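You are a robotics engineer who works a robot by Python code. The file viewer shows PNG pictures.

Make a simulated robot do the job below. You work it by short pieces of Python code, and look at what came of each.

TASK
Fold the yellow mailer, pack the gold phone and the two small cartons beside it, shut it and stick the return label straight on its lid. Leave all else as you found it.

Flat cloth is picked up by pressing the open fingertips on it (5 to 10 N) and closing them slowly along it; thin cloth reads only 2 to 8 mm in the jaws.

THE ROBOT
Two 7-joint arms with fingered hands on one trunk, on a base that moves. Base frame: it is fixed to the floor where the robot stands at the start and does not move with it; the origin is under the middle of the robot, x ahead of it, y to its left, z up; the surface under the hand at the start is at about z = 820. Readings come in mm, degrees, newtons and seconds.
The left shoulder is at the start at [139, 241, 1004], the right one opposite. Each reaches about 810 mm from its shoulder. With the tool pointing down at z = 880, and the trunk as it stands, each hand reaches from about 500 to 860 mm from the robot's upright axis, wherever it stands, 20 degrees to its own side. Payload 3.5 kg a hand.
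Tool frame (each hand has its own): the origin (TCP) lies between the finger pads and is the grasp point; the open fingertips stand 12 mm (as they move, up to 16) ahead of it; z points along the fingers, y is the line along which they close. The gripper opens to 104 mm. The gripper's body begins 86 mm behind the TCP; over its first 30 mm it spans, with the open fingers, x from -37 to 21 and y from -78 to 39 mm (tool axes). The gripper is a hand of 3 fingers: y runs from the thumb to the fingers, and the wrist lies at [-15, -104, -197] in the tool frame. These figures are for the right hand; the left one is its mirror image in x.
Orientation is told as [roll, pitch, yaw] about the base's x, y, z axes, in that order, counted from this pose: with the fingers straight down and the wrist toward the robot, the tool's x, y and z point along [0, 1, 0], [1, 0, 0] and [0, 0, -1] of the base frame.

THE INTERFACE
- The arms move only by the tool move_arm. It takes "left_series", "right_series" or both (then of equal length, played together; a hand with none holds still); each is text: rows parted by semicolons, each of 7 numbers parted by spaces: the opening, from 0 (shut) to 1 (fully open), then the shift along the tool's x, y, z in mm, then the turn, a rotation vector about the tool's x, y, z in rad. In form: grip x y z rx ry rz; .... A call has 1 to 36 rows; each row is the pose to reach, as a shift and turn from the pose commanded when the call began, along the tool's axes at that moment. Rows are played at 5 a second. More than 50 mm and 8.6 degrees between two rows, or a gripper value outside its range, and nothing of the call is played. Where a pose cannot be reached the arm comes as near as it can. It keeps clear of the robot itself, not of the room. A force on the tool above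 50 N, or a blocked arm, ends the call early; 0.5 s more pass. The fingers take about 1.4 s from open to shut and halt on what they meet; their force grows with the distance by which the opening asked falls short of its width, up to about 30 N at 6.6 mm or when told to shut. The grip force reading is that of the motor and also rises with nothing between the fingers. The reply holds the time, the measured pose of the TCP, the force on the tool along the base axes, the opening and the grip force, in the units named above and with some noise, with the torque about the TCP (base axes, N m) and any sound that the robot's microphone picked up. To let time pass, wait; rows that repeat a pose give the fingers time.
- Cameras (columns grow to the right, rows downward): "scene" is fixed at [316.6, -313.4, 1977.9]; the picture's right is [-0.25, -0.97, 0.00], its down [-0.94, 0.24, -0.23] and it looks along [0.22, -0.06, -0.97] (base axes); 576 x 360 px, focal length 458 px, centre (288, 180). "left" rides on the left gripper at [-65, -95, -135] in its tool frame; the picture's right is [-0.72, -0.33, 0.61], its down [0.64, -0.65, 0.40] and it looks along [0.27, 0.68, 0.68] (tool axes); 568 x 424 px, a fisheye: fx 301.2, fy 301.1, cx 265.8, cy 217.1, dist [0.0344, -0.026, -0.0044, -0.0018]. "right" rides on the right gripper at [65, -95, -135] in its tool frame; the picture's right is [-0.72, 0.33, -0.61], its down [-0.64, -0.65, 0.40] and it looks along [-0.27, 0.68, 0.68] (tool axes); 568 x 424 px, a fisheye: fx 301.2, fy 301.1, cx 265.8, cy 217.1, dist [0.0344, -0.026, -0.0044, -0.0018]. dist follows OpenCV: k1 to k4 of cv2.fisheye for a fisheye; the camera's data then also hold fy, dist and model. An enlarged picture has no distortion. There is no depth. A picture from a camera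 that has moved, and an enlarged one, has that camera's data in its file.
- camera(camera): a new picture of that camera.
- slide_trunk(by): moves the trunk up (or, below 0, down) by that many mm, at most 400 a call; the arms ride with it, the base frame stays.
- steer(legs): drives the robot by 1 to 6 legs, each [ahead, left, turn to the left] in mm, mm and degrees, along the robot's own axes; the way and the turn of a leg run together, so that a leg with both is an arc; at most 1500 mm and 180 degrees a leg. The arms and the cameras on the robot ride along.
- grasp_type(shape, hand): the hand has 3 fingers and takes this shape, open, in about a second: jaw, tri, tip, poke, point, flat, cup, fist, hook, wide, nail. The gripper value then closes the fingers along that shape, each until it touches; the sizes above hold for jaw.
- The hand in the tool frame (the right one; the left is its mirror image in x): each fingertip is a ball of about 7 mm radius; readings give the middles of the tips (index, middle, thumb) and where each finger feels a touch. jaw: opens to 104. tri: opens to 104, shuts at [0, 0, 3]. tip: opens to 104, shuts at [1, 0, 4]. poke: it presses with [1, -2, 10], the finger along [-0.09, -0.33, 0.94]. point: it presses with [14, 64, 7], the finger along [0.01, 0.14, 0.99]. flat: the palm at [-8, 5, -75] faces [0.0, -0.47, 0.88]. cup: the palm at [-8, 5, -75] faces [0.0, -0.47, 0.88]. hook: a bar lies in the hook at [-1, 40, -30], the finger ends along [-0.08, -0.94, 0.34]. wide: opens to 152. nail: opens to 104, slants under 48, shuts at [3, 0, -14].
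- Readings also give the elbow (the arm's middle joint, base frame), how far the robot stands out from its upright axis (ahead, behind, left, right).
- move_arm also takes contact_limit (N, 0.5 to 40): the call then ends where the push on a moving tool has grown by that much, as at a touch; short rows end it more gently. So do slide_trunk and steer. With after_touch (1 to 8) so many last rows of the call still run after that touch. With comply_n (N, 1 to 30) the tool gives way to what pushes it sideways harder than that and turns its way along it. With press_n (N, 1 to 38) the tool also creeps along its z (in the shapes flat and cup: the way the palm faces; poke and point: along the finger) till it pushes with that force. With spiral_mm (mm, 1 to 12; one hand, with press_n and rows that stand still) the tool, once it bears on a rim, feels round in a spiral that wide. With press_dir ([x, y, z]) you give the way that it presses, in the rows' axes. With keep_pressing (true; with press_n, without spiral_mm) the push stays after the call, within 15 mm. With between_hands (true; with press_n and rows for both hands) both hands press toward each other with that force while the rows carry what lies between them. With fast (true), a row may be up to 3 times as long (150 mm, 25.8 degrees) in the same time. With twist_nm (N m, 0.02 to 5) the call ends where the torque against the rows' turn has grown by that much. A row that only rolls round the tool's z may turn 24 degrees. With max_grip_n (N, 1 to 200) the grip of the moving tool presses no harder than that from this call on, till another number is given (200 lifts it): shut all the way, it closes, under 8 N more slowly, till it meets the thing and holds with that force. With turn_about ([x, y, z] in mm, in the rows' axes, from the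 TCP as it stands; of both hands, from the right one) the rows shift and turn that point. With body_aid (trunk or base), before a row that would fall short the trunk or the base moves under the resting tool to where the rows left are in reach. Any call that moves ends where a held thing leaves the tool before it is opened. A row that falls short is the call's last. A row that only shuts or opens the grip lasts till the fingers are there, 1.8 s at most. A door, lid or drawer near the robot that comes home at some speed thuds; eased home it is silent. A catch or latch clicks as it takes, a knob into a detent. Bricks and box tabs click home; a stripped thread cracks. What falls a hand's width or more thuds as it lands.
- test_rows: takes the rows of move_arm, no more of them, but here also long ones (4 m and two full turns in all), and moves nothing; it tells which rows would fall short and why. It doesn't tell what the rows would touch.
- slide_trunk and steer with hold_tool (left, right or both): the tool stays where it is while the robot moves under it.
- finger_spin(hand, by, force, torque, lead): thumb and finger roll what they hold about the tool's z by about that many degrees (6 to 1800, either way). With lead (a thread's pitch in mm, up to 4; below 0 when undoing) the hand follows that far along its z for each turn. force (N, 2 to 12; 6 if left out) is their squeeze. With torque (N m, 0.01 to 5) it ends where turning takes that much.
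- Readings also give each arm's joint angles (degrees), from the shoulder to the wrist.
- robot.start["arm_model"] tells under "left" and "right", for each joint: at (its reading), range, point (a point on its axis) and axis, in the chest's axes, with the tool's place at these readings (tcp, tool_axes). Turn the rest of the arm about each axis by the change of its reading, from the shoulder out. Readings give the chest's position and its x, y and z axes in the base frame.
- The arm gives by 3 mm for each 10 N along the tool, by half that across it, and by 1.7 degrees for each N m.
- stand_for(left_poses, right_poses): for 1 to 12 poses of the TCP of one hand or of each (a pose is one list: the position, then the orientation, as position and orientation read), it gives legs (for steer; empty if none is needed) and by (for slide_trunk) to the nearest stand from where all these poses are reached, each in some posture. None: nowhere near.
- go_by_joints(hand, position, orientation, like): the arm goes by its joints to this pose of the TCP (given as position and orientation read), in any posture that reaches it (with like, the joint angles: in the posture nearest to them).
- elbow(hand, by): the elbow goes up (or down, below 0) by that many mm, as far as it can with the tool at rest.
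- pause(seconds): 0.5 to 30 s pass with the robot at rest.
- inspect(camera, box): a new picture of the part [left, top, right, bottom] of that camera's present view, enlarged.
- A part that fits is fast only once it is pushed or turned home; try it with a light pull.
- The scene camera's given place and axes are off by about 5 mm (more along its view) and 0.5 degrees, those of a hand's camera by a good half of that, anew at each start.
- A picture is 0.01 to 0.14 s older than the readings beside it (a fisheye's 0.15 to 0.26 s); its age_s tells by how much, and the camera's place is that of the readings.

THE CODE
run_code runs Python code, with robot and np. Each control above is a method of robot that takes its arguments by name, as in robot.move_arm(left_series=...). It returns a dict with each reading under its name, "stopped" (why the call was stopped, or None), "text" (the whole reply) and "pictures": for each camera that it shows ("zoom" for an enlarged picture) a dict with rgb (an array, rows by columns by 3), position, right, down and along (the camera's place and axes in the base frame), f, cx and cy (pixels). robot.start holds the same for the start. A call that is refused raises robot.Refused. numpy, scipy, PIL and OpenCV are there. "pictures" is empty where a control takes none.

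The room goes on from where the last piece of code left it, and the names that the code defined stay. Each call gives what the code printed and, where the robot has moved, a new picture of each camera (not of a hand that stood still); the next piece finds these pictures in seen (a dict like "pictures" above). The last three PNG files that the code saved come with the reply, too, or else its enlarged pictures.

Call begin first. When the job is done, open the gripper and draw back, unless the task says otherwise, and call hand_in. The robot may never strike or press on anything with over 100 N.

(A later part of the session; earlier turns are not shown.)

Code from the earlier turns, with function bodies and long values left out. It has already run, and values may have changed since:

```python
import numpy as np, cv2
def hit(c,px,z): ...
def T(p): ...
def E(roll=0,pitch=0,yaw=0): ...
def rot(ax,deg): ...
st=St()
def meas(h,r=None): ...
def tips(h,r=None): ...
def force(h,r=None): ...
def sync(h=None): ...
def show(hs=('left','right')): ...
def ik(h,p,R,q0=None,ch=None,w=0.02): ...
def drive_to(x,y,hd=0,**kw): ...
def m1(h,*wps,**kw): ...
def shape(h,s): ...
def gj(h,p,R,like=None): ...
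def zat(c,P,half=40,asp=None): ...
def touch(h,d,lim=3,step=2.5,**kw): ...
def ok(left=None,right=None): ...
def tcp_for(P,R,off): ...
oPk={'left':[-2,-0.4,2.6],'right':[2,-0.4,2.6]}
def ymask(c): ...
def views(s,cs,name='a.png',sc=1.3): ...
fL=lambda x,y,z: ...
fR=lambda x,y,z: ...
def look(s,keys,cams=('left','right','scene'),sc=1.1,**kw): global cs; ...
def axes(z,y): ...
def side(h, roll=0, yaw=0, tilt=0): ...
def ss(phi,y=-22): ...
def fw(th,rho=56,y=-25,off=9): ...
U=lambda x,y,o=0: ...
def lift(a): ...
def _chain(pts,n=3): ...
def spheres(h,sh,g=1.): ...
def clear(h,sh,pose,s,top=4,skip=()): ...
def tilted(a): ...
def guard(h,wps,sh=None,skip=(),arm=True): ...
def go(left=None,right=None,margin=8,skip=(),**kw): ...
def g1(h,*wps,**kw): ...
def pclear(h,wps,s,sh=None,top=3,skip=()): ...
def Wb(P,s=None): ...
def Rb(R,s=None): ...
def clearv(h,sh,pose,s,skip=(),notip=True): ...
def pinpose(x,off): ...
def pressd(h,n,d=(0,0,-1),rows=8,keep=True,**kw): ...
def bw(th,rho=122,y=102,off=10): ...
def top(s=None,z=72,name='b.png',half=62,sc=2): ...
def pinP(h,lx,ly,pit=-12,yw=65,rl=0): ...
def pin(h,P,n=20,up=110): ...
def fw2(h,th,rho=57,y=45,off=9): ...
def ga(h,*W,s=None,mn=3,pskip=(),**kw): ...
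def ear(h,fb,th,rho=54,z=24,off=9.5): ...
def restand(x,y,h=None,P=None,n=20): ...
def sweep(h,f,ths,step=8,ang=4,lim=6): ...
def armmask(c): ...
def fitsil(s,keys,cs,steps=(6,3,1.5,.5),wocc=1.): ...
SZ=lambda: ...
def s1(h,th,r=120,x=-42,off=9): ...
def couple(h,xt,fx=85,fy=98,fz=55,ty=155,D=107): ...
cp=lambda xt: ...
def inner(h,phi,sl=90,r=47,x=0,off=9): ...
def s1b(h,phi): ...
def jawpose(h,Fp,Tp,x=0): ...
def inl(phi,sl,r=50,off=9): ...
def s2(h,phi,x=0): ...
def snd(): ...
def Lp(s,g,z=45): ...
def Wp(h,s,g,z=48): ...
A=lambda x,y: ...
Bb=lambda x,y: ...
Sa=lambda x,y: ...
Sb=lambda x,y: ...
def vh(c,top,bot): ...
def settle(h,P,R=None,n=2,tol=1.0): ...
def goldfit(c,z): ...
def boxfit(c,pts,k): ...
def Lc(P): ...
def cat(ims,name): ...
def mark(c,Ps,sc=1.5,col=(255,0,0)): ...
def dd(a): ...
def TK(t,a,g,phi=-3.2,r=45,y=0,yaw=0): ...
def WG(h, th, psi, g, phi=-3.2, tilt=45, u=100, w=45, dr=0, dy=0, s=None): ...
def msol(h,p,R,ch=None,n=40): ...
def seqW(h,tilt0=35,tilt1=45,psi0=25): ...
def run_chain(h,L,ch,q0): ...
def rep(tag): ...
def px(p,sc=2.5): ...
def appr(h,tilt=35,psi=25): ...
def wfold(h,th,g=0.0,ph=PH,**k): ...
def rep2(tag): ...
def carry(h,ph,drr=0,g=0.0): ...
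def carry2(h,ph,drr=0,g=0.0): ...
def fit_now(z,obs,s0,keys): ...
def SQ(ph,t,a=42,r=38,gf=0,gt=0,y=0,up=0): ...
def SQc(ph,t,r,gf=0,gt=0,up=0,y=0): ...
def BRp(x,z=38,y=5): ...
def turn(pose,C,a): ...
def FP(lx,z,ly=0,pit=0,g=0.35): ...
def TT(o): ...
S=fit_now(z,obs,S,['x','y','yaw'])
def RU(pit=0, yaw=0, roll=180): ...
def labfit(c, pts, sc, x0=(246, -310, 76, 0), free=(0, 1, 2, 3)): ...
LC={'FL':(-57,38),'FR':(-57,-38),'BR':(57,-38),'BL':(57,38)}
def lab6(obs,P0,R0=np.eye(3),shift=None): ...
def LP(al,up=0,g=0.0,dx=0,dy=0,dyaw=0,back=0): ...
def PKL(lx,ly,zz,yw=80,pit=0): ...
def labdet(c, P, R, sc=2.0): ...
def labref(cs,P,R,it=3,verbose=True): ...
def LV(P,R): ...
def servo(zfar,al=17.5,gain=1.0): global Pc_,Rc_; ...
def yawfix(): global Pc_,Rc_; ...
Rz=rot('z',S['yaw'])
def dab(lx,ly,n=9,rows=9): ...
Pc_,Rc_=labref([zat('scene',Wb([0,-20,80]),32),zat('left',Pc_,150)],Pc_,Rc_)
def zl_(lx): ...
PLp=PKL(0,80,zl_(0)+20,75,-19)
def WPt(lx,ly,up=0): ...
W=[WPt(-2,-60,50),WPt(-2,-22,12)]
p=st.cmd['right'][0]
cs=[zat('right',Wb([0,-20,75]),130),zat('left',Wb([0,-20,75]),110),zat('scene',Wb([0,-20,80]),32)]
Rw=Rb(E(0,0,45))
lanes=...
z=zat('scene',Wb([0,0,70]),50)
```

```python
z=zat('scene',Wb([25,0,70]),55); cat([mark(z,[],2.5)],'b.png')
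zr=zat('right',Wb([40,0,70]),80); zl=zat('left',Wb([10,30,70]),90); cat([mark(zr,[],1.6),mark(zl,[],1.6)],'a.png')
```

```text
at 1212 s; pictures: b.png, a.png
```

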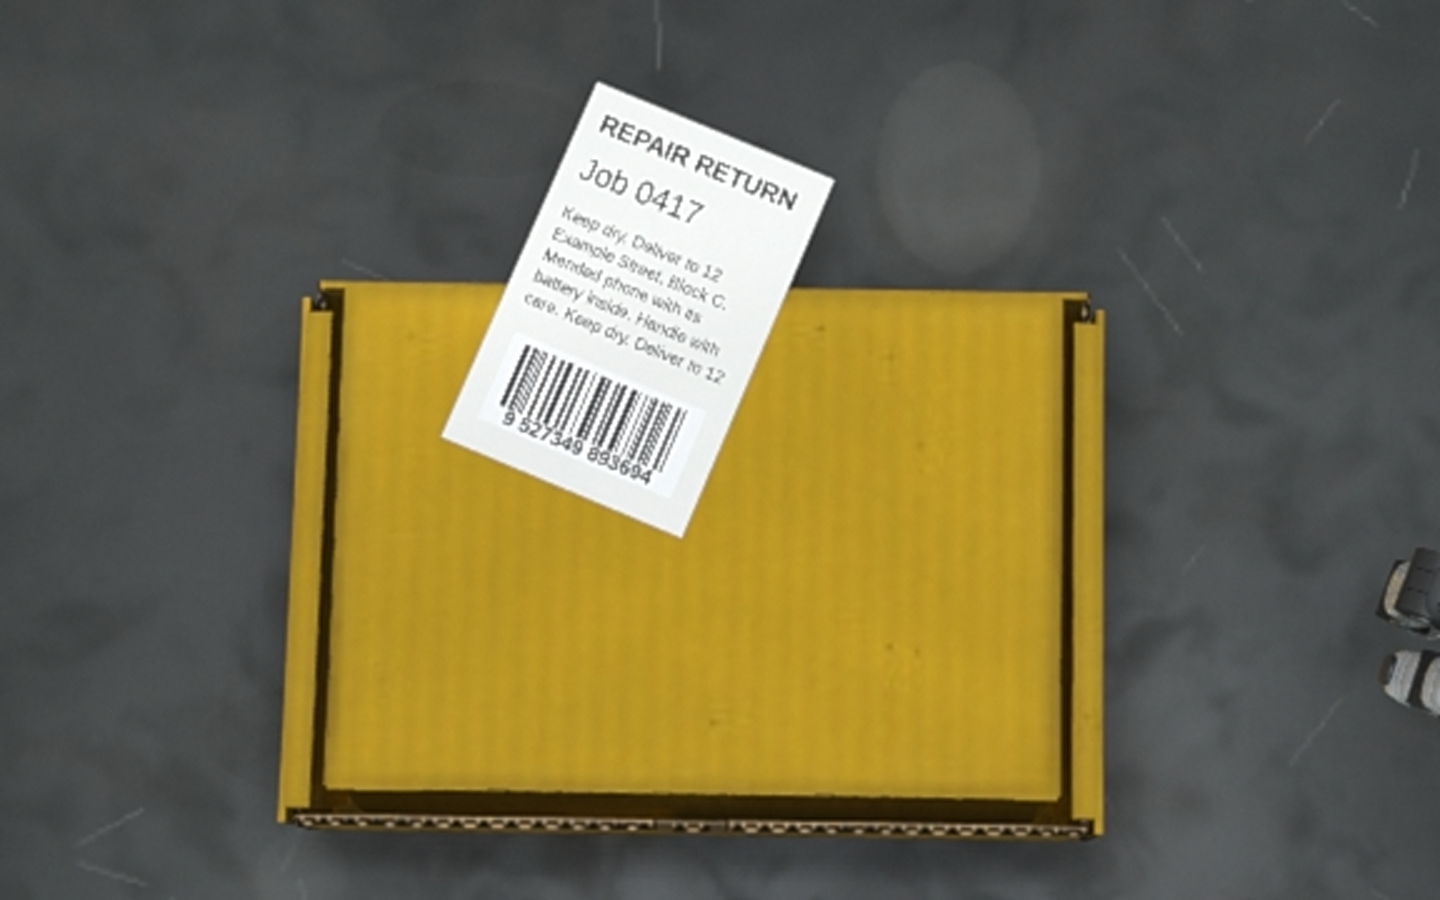

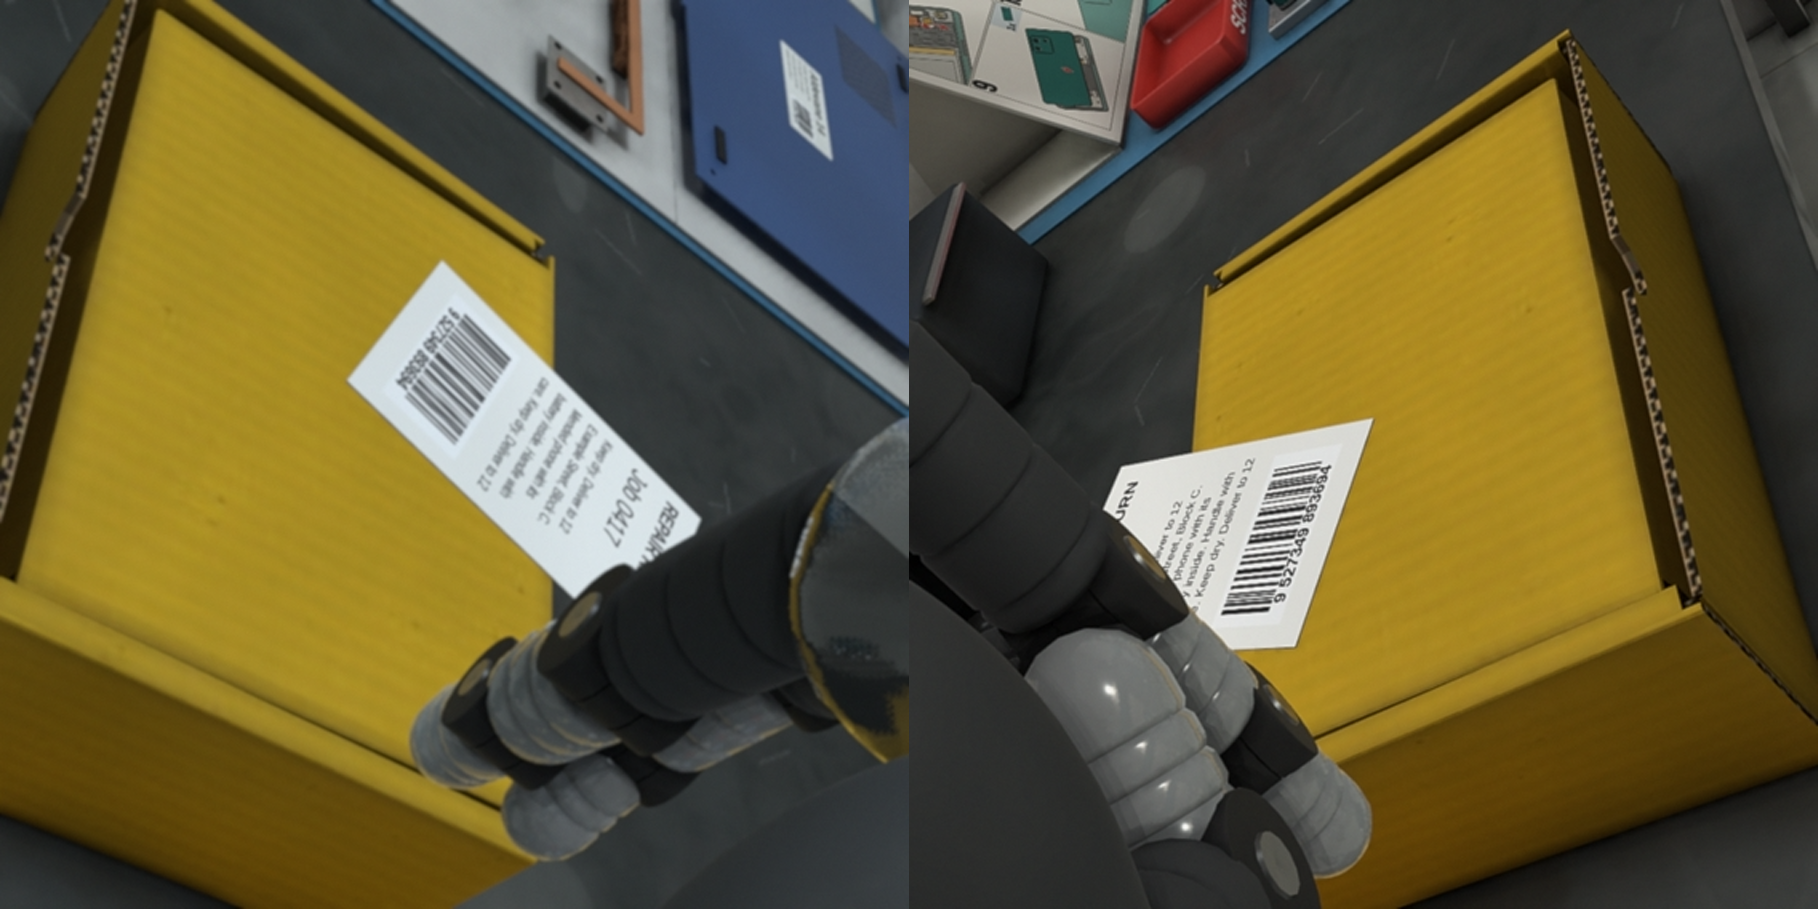

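```python
obs=[(('box',(75.3,117.5),76),(302,298)),(('box',(75.3,-117.5),76),(1104,310)),(('box',(-75.3,117.5),76),(278,821)),(('box',(-75.3,-117.5),76),(1103,835))]
S=fit_now(z,obs,S,['x','y','yaw']); print(S['x'],S['y'],S['yaw'])
Q=np.array([T(hit(z,px(p),820+76)) for p in ((442,436),(683,538),(834,180),(597,82))]); print(np.array([Lc(q) for q in Q]).round(1))
cL=Q.mean(0); v=(Q[2]+Q[3]-Q[0]-Q[1]); yl=np.degrees(np.arctan2(v[1],v[0])); print(cL,Lc(cL),yl)
print('back edge',Lc(T(hit(z,px((320,281)),820+75))).round(1),'lid front',Lc(T(hit(z,px((326,788)),820+72))).round(1))
drive_to(-560,0); sync(); show()
u=rot('z',yl)@np.array([1.,0,0]); Ef=cL+57*u
Rk=E(0,-15,-80)
def PF(P,R=Rk): return (tcp_for(np.array(P,float),R,oPk['left']),R)
W=[PF(Ef+18*u+[0,60,45]),PF(Ef+18*u+[0,0,25]),PF(Ef+18*u+[0,0,-6]),PF(Ef-5*u+[0,0,-6])]
print(ok(left=W),guard('left',W))
```

```text
[ 0.3  0.3 -0.   0.7 -0.6 -0.1  0.4 -0.8]
-69.7 2.1 0.2
[[ 35.4  75.1  76. ]
 [  6.8   4.3  76. ]
 [113.5 -37.6  76. ]
 [142.2  33.4  76. ]]
[ 4.70767403 21.17944743 76.        ] [74.47382041 18.81959994 76.        ] -21.176342422315216
back edge [ 80.8 112.9  75. ] lid front [-65.8 104.5  72. ]
robot at [-558.    5.    0.] 0.6 None
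left p [-50.5 261.3 190.1] ori [  0.1 -10.  -69.9] F [-0.1 -0.3  1.3] open 0.2 gf 0.1 poke q [ 71  62 -50  96 110 -70 -42] elb [-334.  499.  295.]
right p [ -37.7 -199.3  189.6] ori [ 0.   0.3 70. ] F [-0.   0.1  0.3] open 97.5 gf 0.0 jaw q [  60   32  -21   97 -104  101  151] elb [-261. -391.  216.]
True [((54, 'forearm', 11), 'shelf'), ((144, 'forearm', 5), 'screwdriver')]
at 1216 s; pictures: scene, right, left
```

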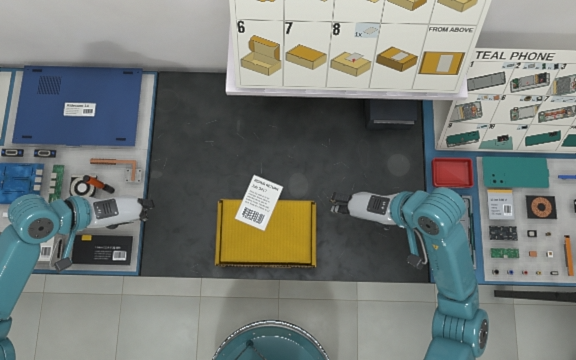

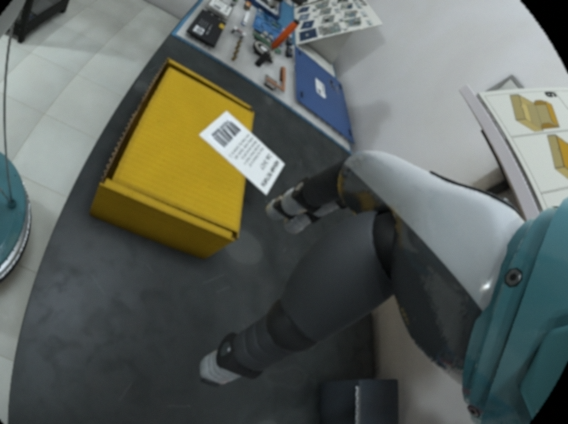

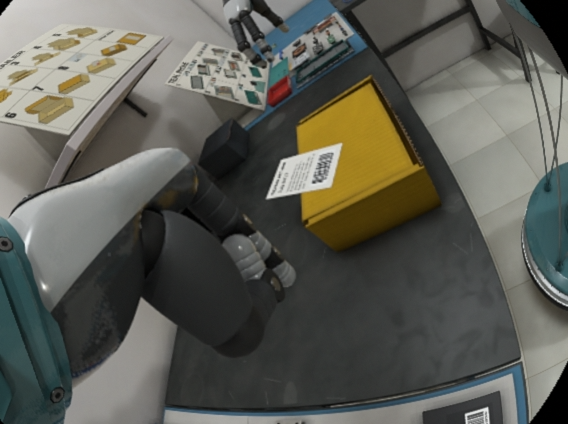

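```python
g1('left',W[0],W[1],quiet=True)
m1('left',W[2],step=5,contact_limit=2,quiet=True); print(settle('left',W[2][0]))
a0=zat('right',cL,70)
for d in (10,6,2,-2,-5):
    m1('left',PF(Ef+d*u+[0,0,-6]),None,None,step=1.5,quiet=True); print(d,force('left').round(1),st.last.get('left_touch'))
    if np.linalg.norm(force('left'))>4: break
a1=zat('right',cL,70); z=zat('scene',Wb([25,0,70]),55)
cat([mark(a0,Q,1.1),mark(a1,Q,1.1),mark(z,list(Q)+[Wb([-75.3,s_*117.5,76]) for s_ in (1,-1)],1.2)],'a.png')
```

```text
[-0.  -0.7 -0.5]
10 [ 0.6 -0.4 -0.4] None
6 [ 2.  -0.6  1.1] [[-7.7, -1.2, -4.3], None, None]
2 [ 0.5 -0.7  0.1] [[-7.2, -0.7, -3.7], None, None]
-2 [-0.6 -0.3  0.2] None
-5 [1.3 0.3 0.6] [[-7.6, 0.6, -3.9], None, None]
at 1230 s; pictures: scene, left, a.png
```

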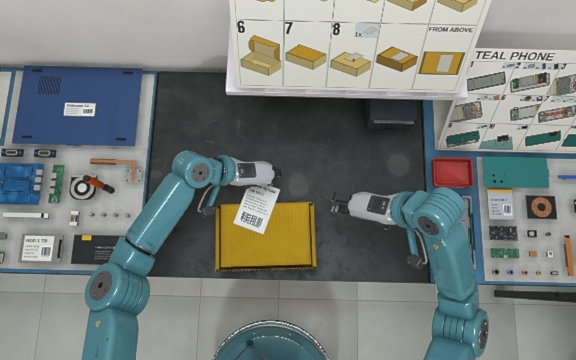

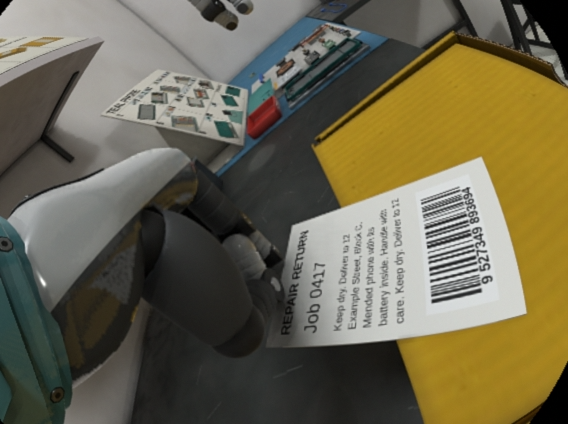

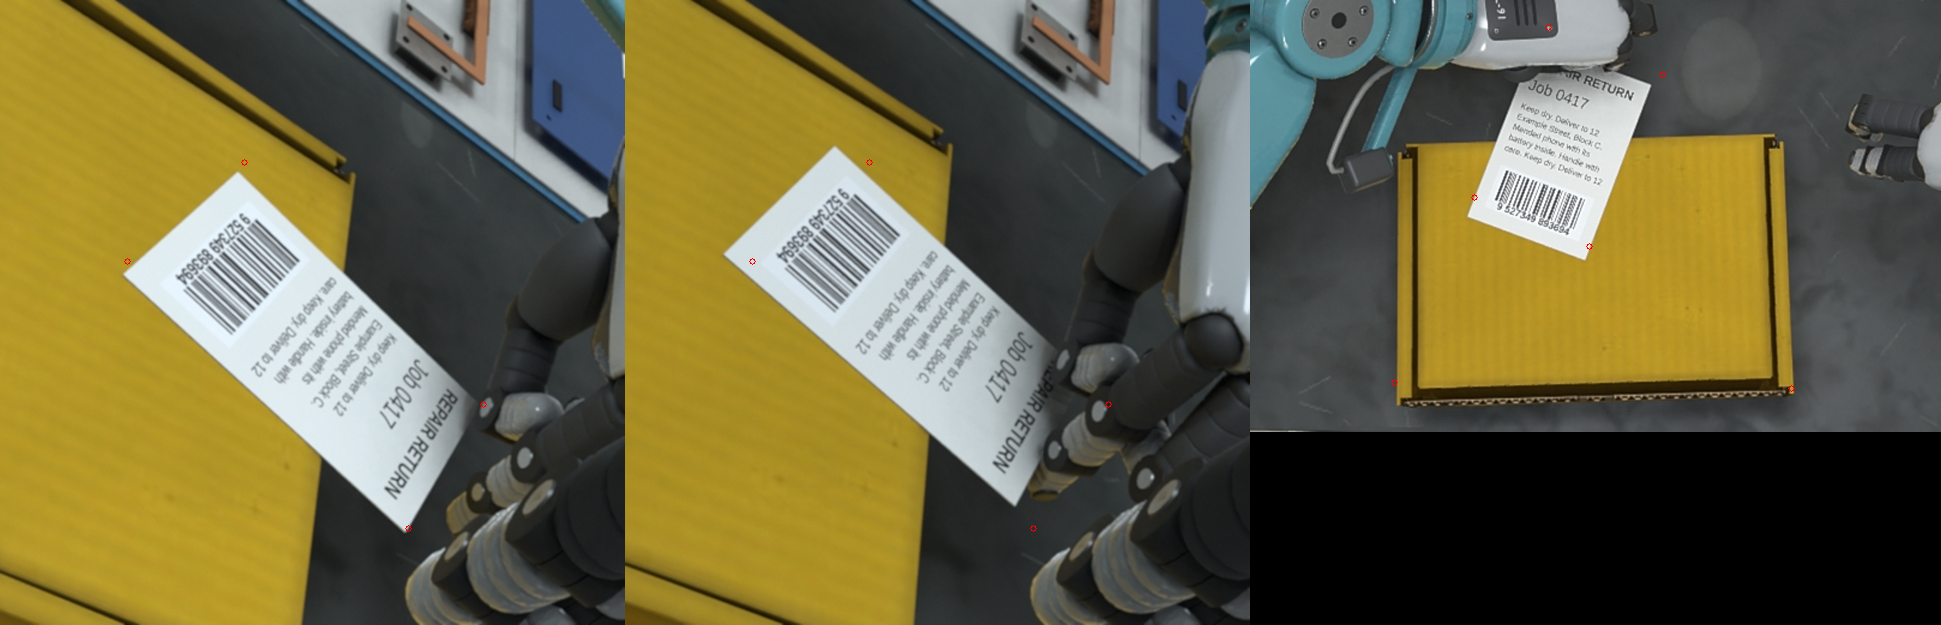

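```python
m1('left',PF(Ef+18*u+[0,0,-6]),PF(Ef+18*u+[0,0,30]),step=8,quiet=True)
g1('left',([-40,220,190],E(0,-10,-70)),quiet=True)
shape('left','jaw')
p=np.array([-70,-230,190.]); R=E(0,0,75)
q,e,a=ik('right',p,R,q0=np.array([78,55,-48,97,105,-87,-39.])); print(q.round(0),e,a)
gj('right',p,R,like=q); shape('right','poke')
z=zat('scene',Wb([25,0,70]),55); cat([mark(z,[],2.5)],'b.png')
```

```text
[ 78.  58. -56. 102. 103. -77. -34.] 0.00012833466288704508 7.793624251415773e-05
right p [ -68.7 -229.2  190.2] ori [-0.2  0.  75.2] F [-0.4 -0.  -0.4] open 97.5 gf 0.0 jaw q [ 77  57 -54 101 102 -78 -34] elb [-303. -480.  300.]
at 1244 s; pictures: scene, right, left, b.png
```

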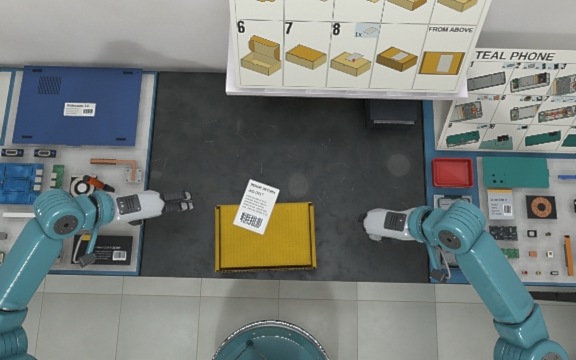

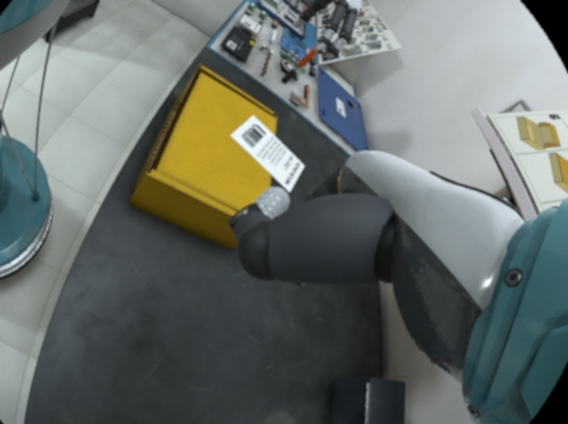

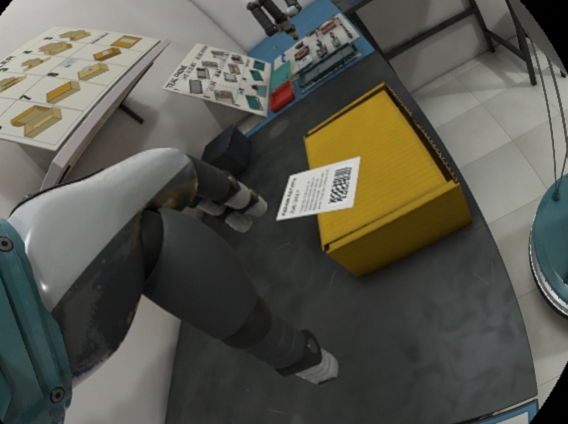

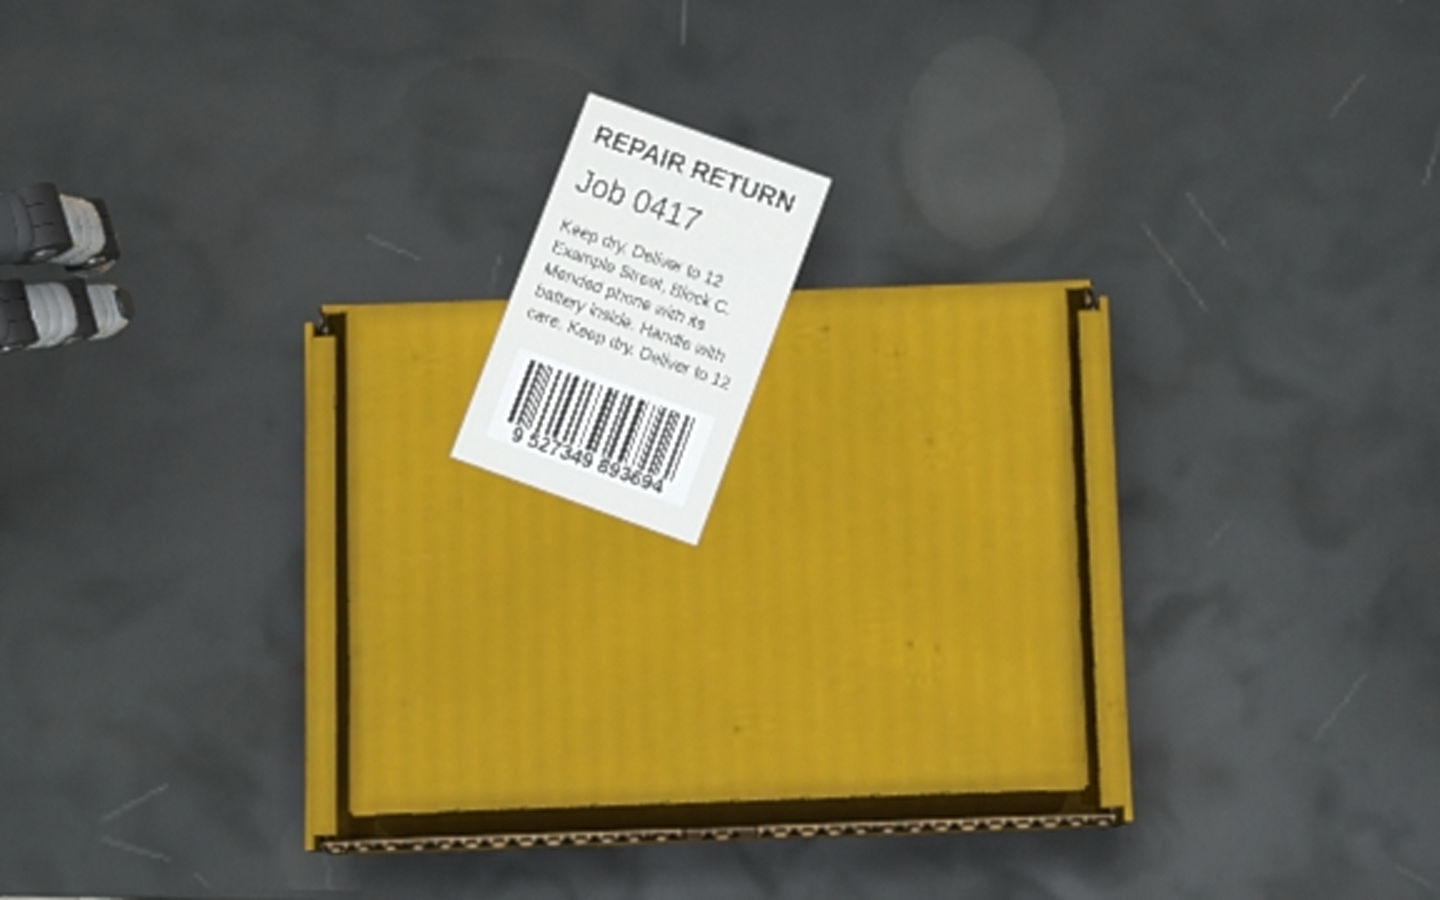

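```python
obs=[(('box',(75.3,117.5),76),(305,324)),(('box',(75.3,-117.5),76),(1108,296)),(('box',(-75.3,117.5),76),(305,850)),(('box',(-75.3,-117.5),76),(1133,820))]
S=fit_now(z,obs,S,['x','y','yaw']); print(S['x'],S['y'],S['yaw'])
Q=np.array([T(hit(z,px(p),820+76)) for p in ((450,457),(697,546),(831,179),(589,93))]); print(np.array([Lc(q) for q in Q]).round(1))
cL=Q.mean(0); v=(Q[2]+Q[3]-Q[0]-Q[1]); yl=np.degrees(np.arctan2(v[1],v[0])); print(cL,Lc(cL),yl)
Pc_,Rc_=labref([z,zat('left',cL,90),zat('right',cL,80)],cL,rot('z',yl)@rot('y',-1.5))
Pp=Pc_+Rc_@[38,26,0]; print('pinch',Pp.round(1),Lc(Pp).round(1))
Rl_=side('left',90,0,5); print(Rl_.round(2))
Pp[2]=74.5
tl=Pp-3*Rl_[:,2]
W=[([20,200,200],side('left',0,10,50),0.3),([30,170,170],side('left',45,0,25),0.3),(tl+[0,70,25],Rl_,0.3),tl+[0,40,2],tl]
print(ok(left=W),guard('left',W),pclear('left',W,dict(S,Bk=85.,lid=97.),top=4))
```

```text
[-0.1  0.1 -0.1  0.5 -0.1 -0.2  0.3 -0.4]
-78.7 4.2 3.1
[[ 34.9  75.5  76. ]
 [  6.6   4.6  76. ]
 [113.5 -37.5  76. ]
 [142.   33.4  76. ]]
[-5.57847596 27.2212604  76.        ] [74.25948558 19.03324748 76.        ] -18.37948589572083
n [41, 40, 41] c [74.1 19.4 74.5] yaw-box -21.57 pitch -1.6 roll 0.7 shifts [-1.5  2.8 -0.4  1.4 -2.4 -1.6] rms 0.28 BL [141.1  33.8  76.6] BR [113.2 -36.9  75.6]
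pinch [38.5 40.2 75.9] [119.   29.6  75.9]
[[-1.    0.    0.  ]
 [ 0.    0.09 -1.  ]
 [-0.   -1.   -0.09]]
True [((69, 'forearm', 16), 'screwdriver'), ((109, 'palm', 15), 'ltray')] [('palm/Bk', (18.0, '30/30')), ('palm/BL', (19.0, '30/30')), ('middle/Bk', (20.0, '30/30')), ('palm/SL', (22.0, '30/30'))]
at 1244 s; pictures: scene, 1598_zoom.png, 1600_zoom.png
```

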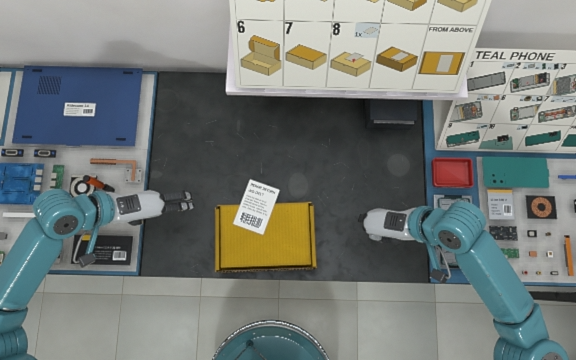

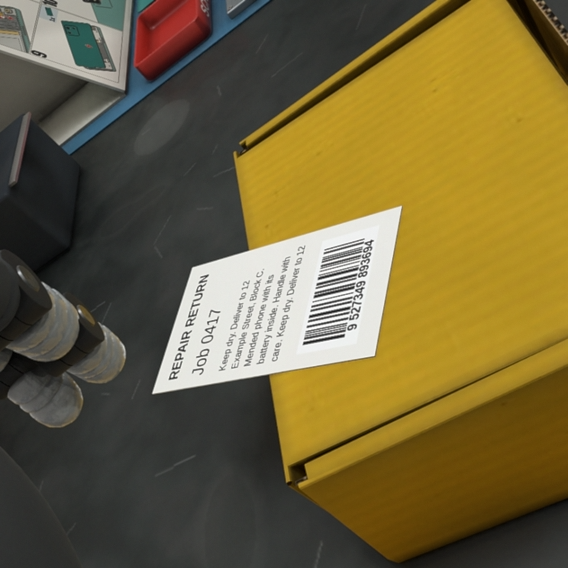

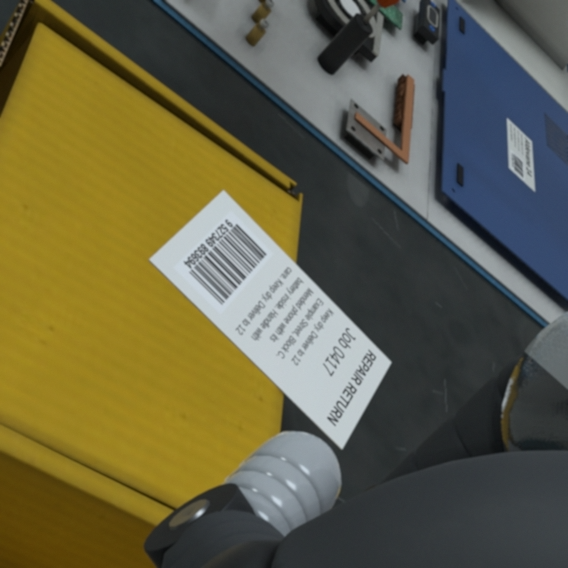

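```python
Pp=Pc_+Rc_@[38,24,0]; Pp[2]=75.0; tl=Pp-3*Rl_[:,2]-[0,0,0.7]
W=[([20,200,200],side('left',0,10,50),0.3),([30,170,170],side('left',45,0,25),0.3),(tl+[0,70,25],Rl_,0.3),tl+[0,40,2],tl]
g1('left',*W[:4],quiet=True)
def PKR(lx,ly,zz,yw=75,pit=-15):
    R=Rb(E(0,pit,yw)); return (tcp_for(Wb([lx,ly,zz]),R,oPk['right']),R)
g1('right',PKR(0,-60,130),PKR(0,-50,92),quiet=True)
touch('right',[0,0,-18],lim=2,step=2.5); pressd('right',6,rows=8,quiet=True)
m1('left',tl,step=6,contact_limit=2,quiet=True); print(st.last['stopped'],settle('left',tl,tol=0.8))
p=st.cmd['left'][0].copy()
for g in (0.15,0.09,0.05):
    m1('left',(p,Rl_,g),None,None,quiet=True,max_grip_n=14); print(g,st.last['left_opening'],force('left').round(1),st.last.get('left_touch'),tips('left')[:,2].round(1))
    if st.last.get('left_touch'): break
cat([mark(zat('left',Pp,70),[],1.3),mark(zat('scene',Pp,40),[],1.6)],'a.png')
```

```text
right p [-75.4 -45.9  80.5] ori [  0.3 -14.8  77.6] F [0.5 0.4 2. ] open 0.0 gf 0.1 poke q [ 62  39 -62 103  87 -52 -30] elb [-272. -410.  214.]
  >> stopped in row 8 (right hand): the force on the tool changed by as much as was asked; the commanded pose now lies on the row's line, as far along as the tool got ['right_touch: [[3.6, 1.3, 10.2], -, -]', "stopped in row 8 (right hand): the force on the tool changed by as much as was asked; the commanded pose now lies on the row's line, as far along as the tool got"]
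None [ 0.5  1.3 -0.5]
0.15 16.2 [-0.2 -0.8  0.2] None [59.5 58.3 88.8]
0.09 9.3 [-0.2  0.   0. ] None [61.8 61.5 86.7]
0.05 4.4 [ 0.4 -0.6  0.4] None [63.8 63.4 83.9]
at 1265 s; pictures: scene, right, left, a.png
```

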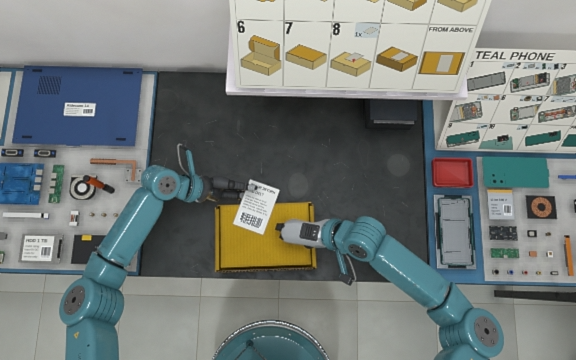

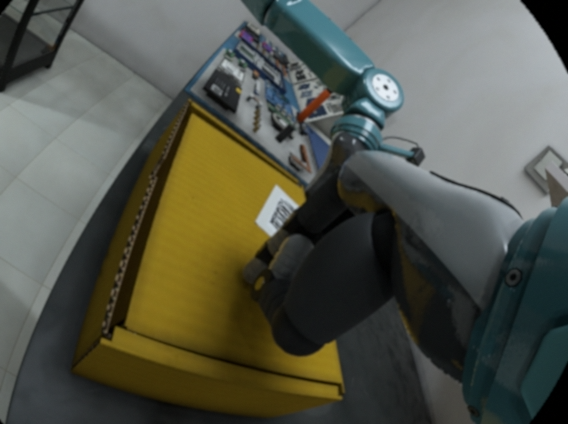

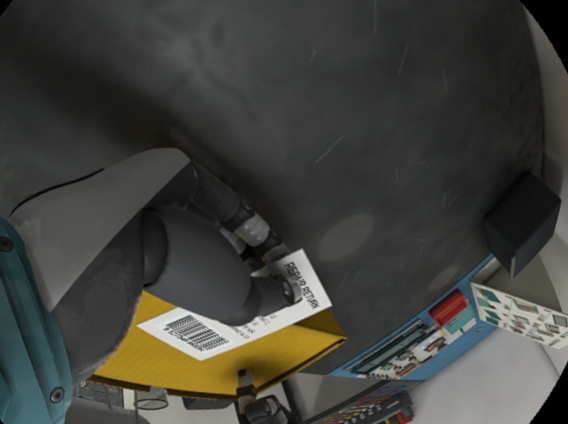

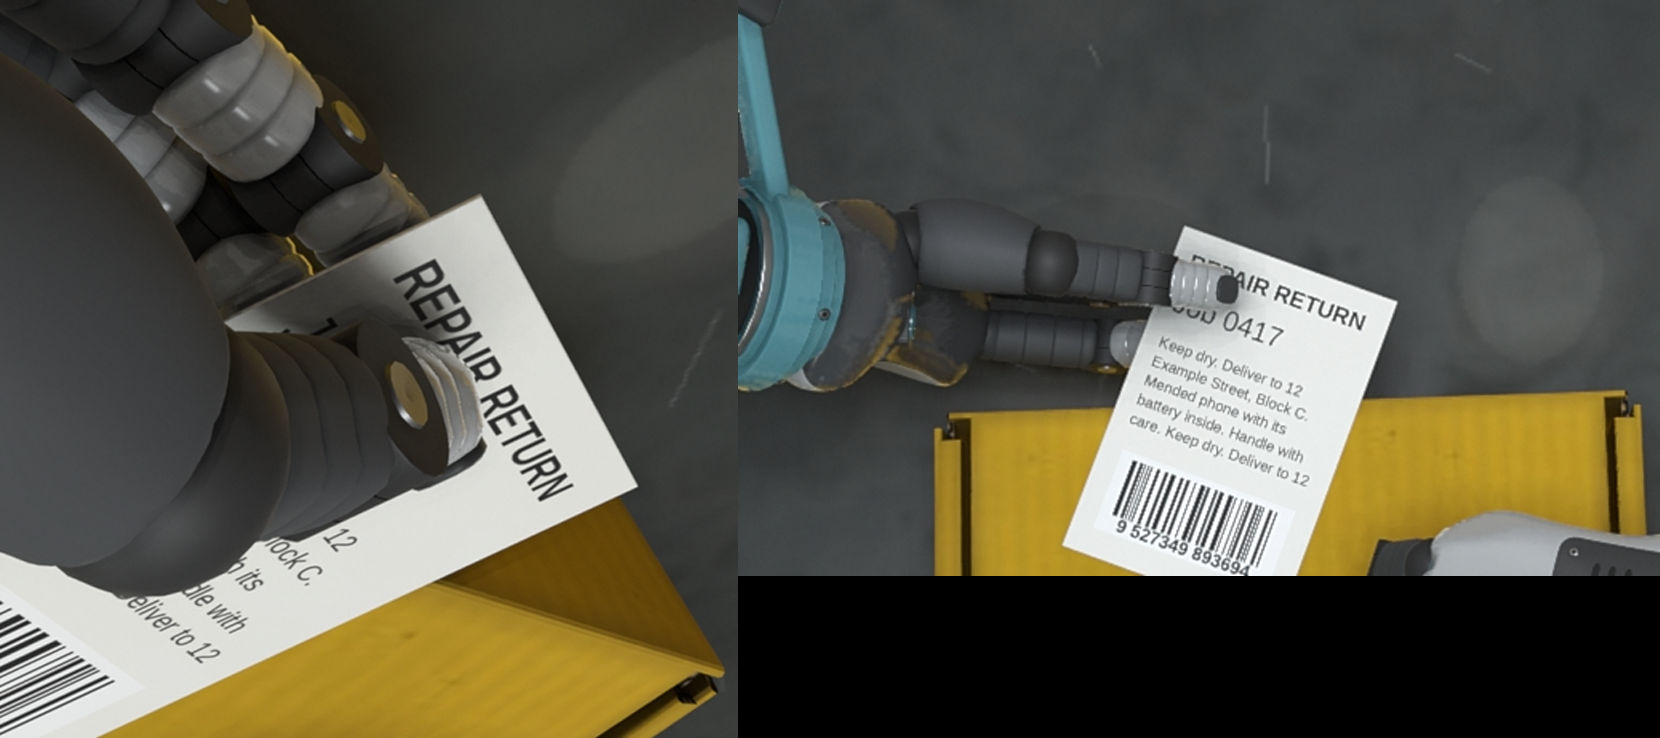

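```python
m1('left',(p,Rl_,0.0),None,None,None,None,None,max_grip_n=14,quiet=True); rep2('pinch'); print(st.last.get('left_touch')); snd()
a0=zat('left',cL,110)
for d in (2,4,7,10):
    m1('left',p+[0,0,d],None,None,step=1,quiet=True); rep2(d); snd()
    if np.linalg.norm(force('left'))>7: break
a1=zat('left',cL,110)
cat([mark(a0,Q,1.1),mark(a1,Q,1.1),mark(zat('scene',cL,40),Q,1.2)],'a.png')
```

```text
pinch l F[-0.3  0.8 -0.1] T[0.02 0.02 0.02] e[-0.8  0.2 -1.7] o0  r F[2.1 2.2 5.3] T[ 0.03  0.02 -0.01] e[0.7 0.6 1.5] o0  
[[-6.9, 0.0, 3.8], [11.0, 0.2, 2.9], [-0.9, -1.8, 3.1]]
2 l F[ 0.8  0.5 -0.2] T[ 0.02  0.04 -0.04] e[-2.2 -1.1 -0.5] o0  r F[-0.7  0.1  6.9] T[-0.01  0.06 -0.02] e[ 0.5 -0.7  2.8] o0  
4 l F[-0.2  0.8 -0.2] T[-0.03 -0.02 -0.02] e[-2.1 -1.3  0.6] o0  r F[-0.5 -0.2  7.4] T[0.   0.05 0.03] e[ 0.4 -1.1  2.9] o0  
7 l F[-0.3  0.1  0. ] T[ 0.03 -0.04  0.02] e[-1.2 -0.2 -0.3] o0  r F[-0.9 -0.1  6.1] T[0.   0.04 0.01] e[ 0.4 -1.1  2.8] o0  
10 l F[ 0.1  0.  -1. ] T[-0.04  0.03  0.  ] e[-1.5 -1.7 -0.5] o0  r F[-0.8 -1.2  5.6] T[0.01 0.07 0.02] e[-0.3 -1.1  2. ] o0
at 1272 s; pictures: scene, left, a.png
```

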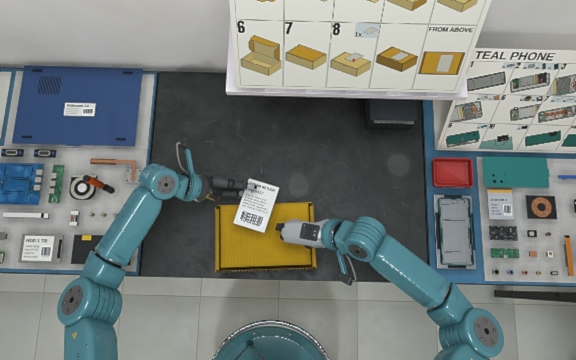

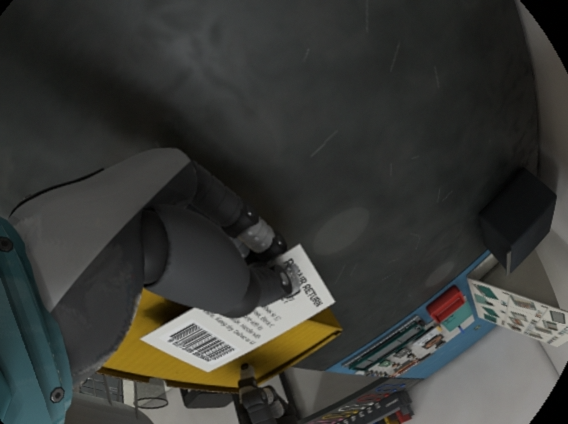

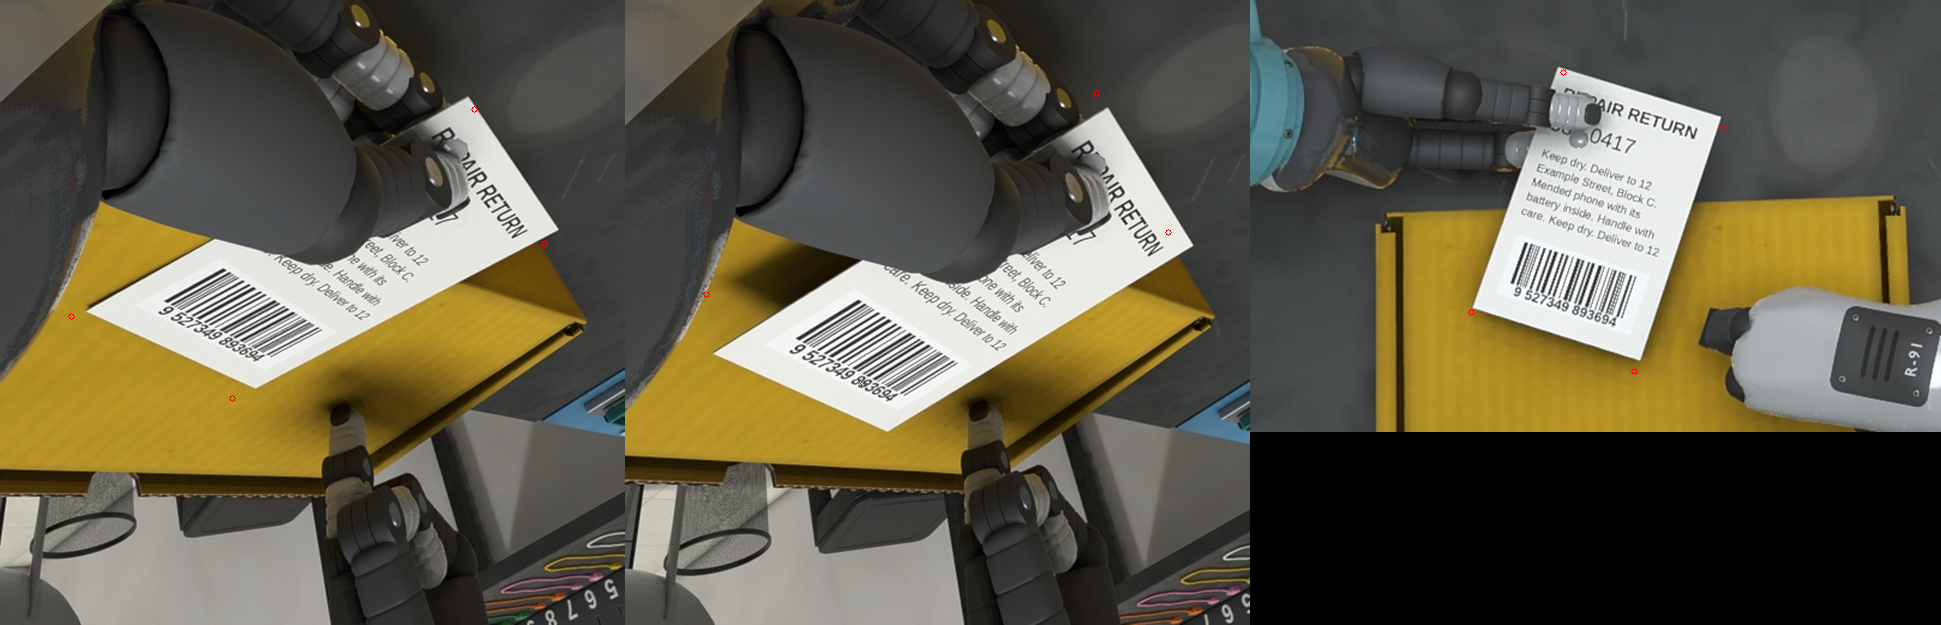

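```python
m1('left',p+[0,0,45],step=6,quiet=True,max_grip_n=10)
sync('right'); m1('right',st.cmd['right'][0]+[0,0,25],step=6,quiet=True)
g1('right',([-160,-120,150],E(0,0,85)),quiet=True); shape('right','jaw')
Sb=dict(S,Bk=85.,lid=97.)
for yw in (0,-6,-12):
  for xx in (104,108,112):
    w=(Wb([xx,-60,104]),Rb(side('left',90,yw,0)),0.0); print(yw,xx,clear('left','jaw',w,Sb,5))
Rf=Rb(E(0,-6,0)@E(0,0,0).T@E(0,0,87.5))
def FRp(x,z=55,y=0): return (Wb([x,y,z]),Rf,0.9)
for x in (-84,-88): print(x,clear('right','jaw',FRp(x),S,5))
print(ok(right=[FRp(-100,130),FRp(-100),FRp(-86)]))
```

```text
0 104 palm/Bk:-1 palm/lid:-1 middle/Bk:0 middle/lid:2 index/Bk:21
0 108 palm/Bk:2 palm/lid:3 middle/Bk:4 middle/lid:6 index/Bk:25
0 112 palm/Bk:6 palm/lid:7 middle/Bk:8 middle/lid:10 index/Bk:29
-6 104 middle/Bk:4 middle/lid:5 palm/Bk:7 palm/lid:8 index/Bk:25
-6 108 middle/Bk:8 middle/lid:9 palm/Bk:11 palm/lid:12 index/Bk:29
-6 112 middle/Bk:12 middle/lid:13 palm/Bk:15 palm/lid:16 index/Bk:33
-12 104 middle/Bk:7 middle/lid:8 palm/Bk:16 palm/lid:17 index/Bk:27
-12 108 middle/Bk:11 middle/lid:12 palm/Bk:20 palm/lid:21 index/Bk:30
-12 112 middle/Bk:15 middle/lid:16 palm/Bk:24 palm/lid:25 index/Bk:34
-84 middle/tk:-8 middle/F:-7 middle/lid:-6 thumb/F:2 index/F:4
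-88 middle/F:-8 middle/tk:-4 middle/lid:-2 thumb/F:6 index/F:8
True
at 1278 s; pictures: scene, right, left
```

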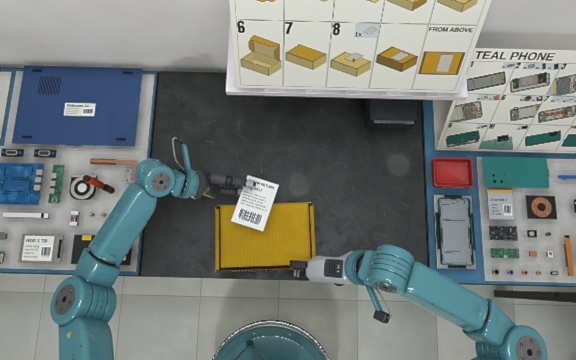

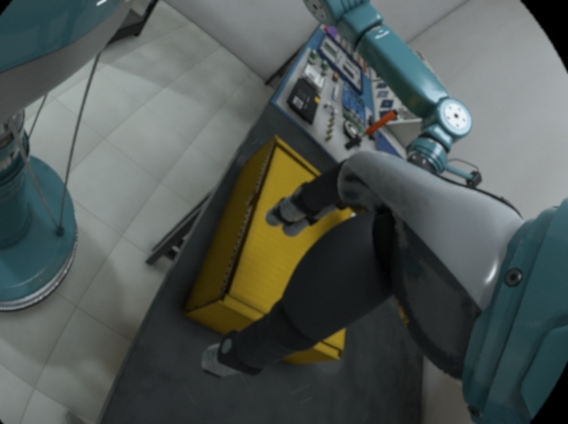

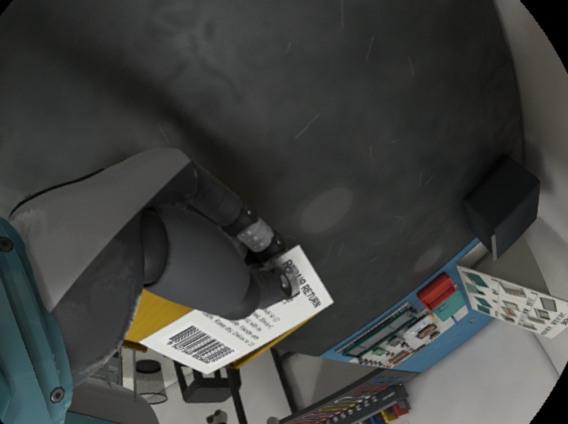

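```python
pm,Rm=meas('left')[:2]
z=zat('scene',pm+[-45,0,0],36); zl=zat('left',pm+[-40,-10,0],110)
cat([mark(z,[],1.7),mark(zl,[],1.5)],'a.png')
for yw in (4,8,12):
  for xx in (108,114,120):
    w=(Wb([xx,-85,98]),Rb(side('left',90,yw,0)),0.0); print(yw,xx,clear('left','jaw',w,Sb,5))
for yw in (92,94,96):
    Rf=Rb(E(0,-6,0)@E(0,0,0).T@E(0,0,yw)); print(yw,clear('right','jaw',FRp(-92),S,5))
```

```text
4 108 palm/Bk:-5 palm/lid:-4 middle/Bk:-1 middle/lid:1 index/Bk:20
4 114 palm/Bk:1 palm/lid:2 middle/Bk:5 middle/lid:7 middle/WR:25
4 120 palm/Bk:7 palm/lid:8 middle/Bk:11 middle/lid:13 middle/WR:30
8 108 palm/Bk:-11 palm/lid:-10 middle/Bk:-6 middle/lid:-4 index/Bk:14
8 114 palm/Bk:-5 palm/lid:-4 middle/Bk:-0 middle/lid:2 index/Bk:20
8 120 palm/Bk:1 palm/lid:2 middle/Bk:6 middle/lid:7 index/Bk:26
12 108 palm/lid:-11 middle/Bk:-10 palm/Bk:-8 middle/lid:-5 index/Bk:9
12 114 palm/Bk:-11 palm/lid:-9 middle/Bk:-6 middle/lid:-3 index/Bk:15
12 120 palm/Bk:-5 palm/lid:-3 middle/Bk:0 middle/lid:2 index/Bk:21
92 middle/F:-1 middle/tk:4 thumb/F:6 middle/lid:7 thumb/tk:11
94 middle/F:1 thumb/F:4 middle/tk:6 middle/lid:9 thumb/tk:9
96 thumb/F:2 middle/F:3 thumb/tk:8 middle/tk:8 middle/lid:11
at 1280 s; pictures: a.png
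```

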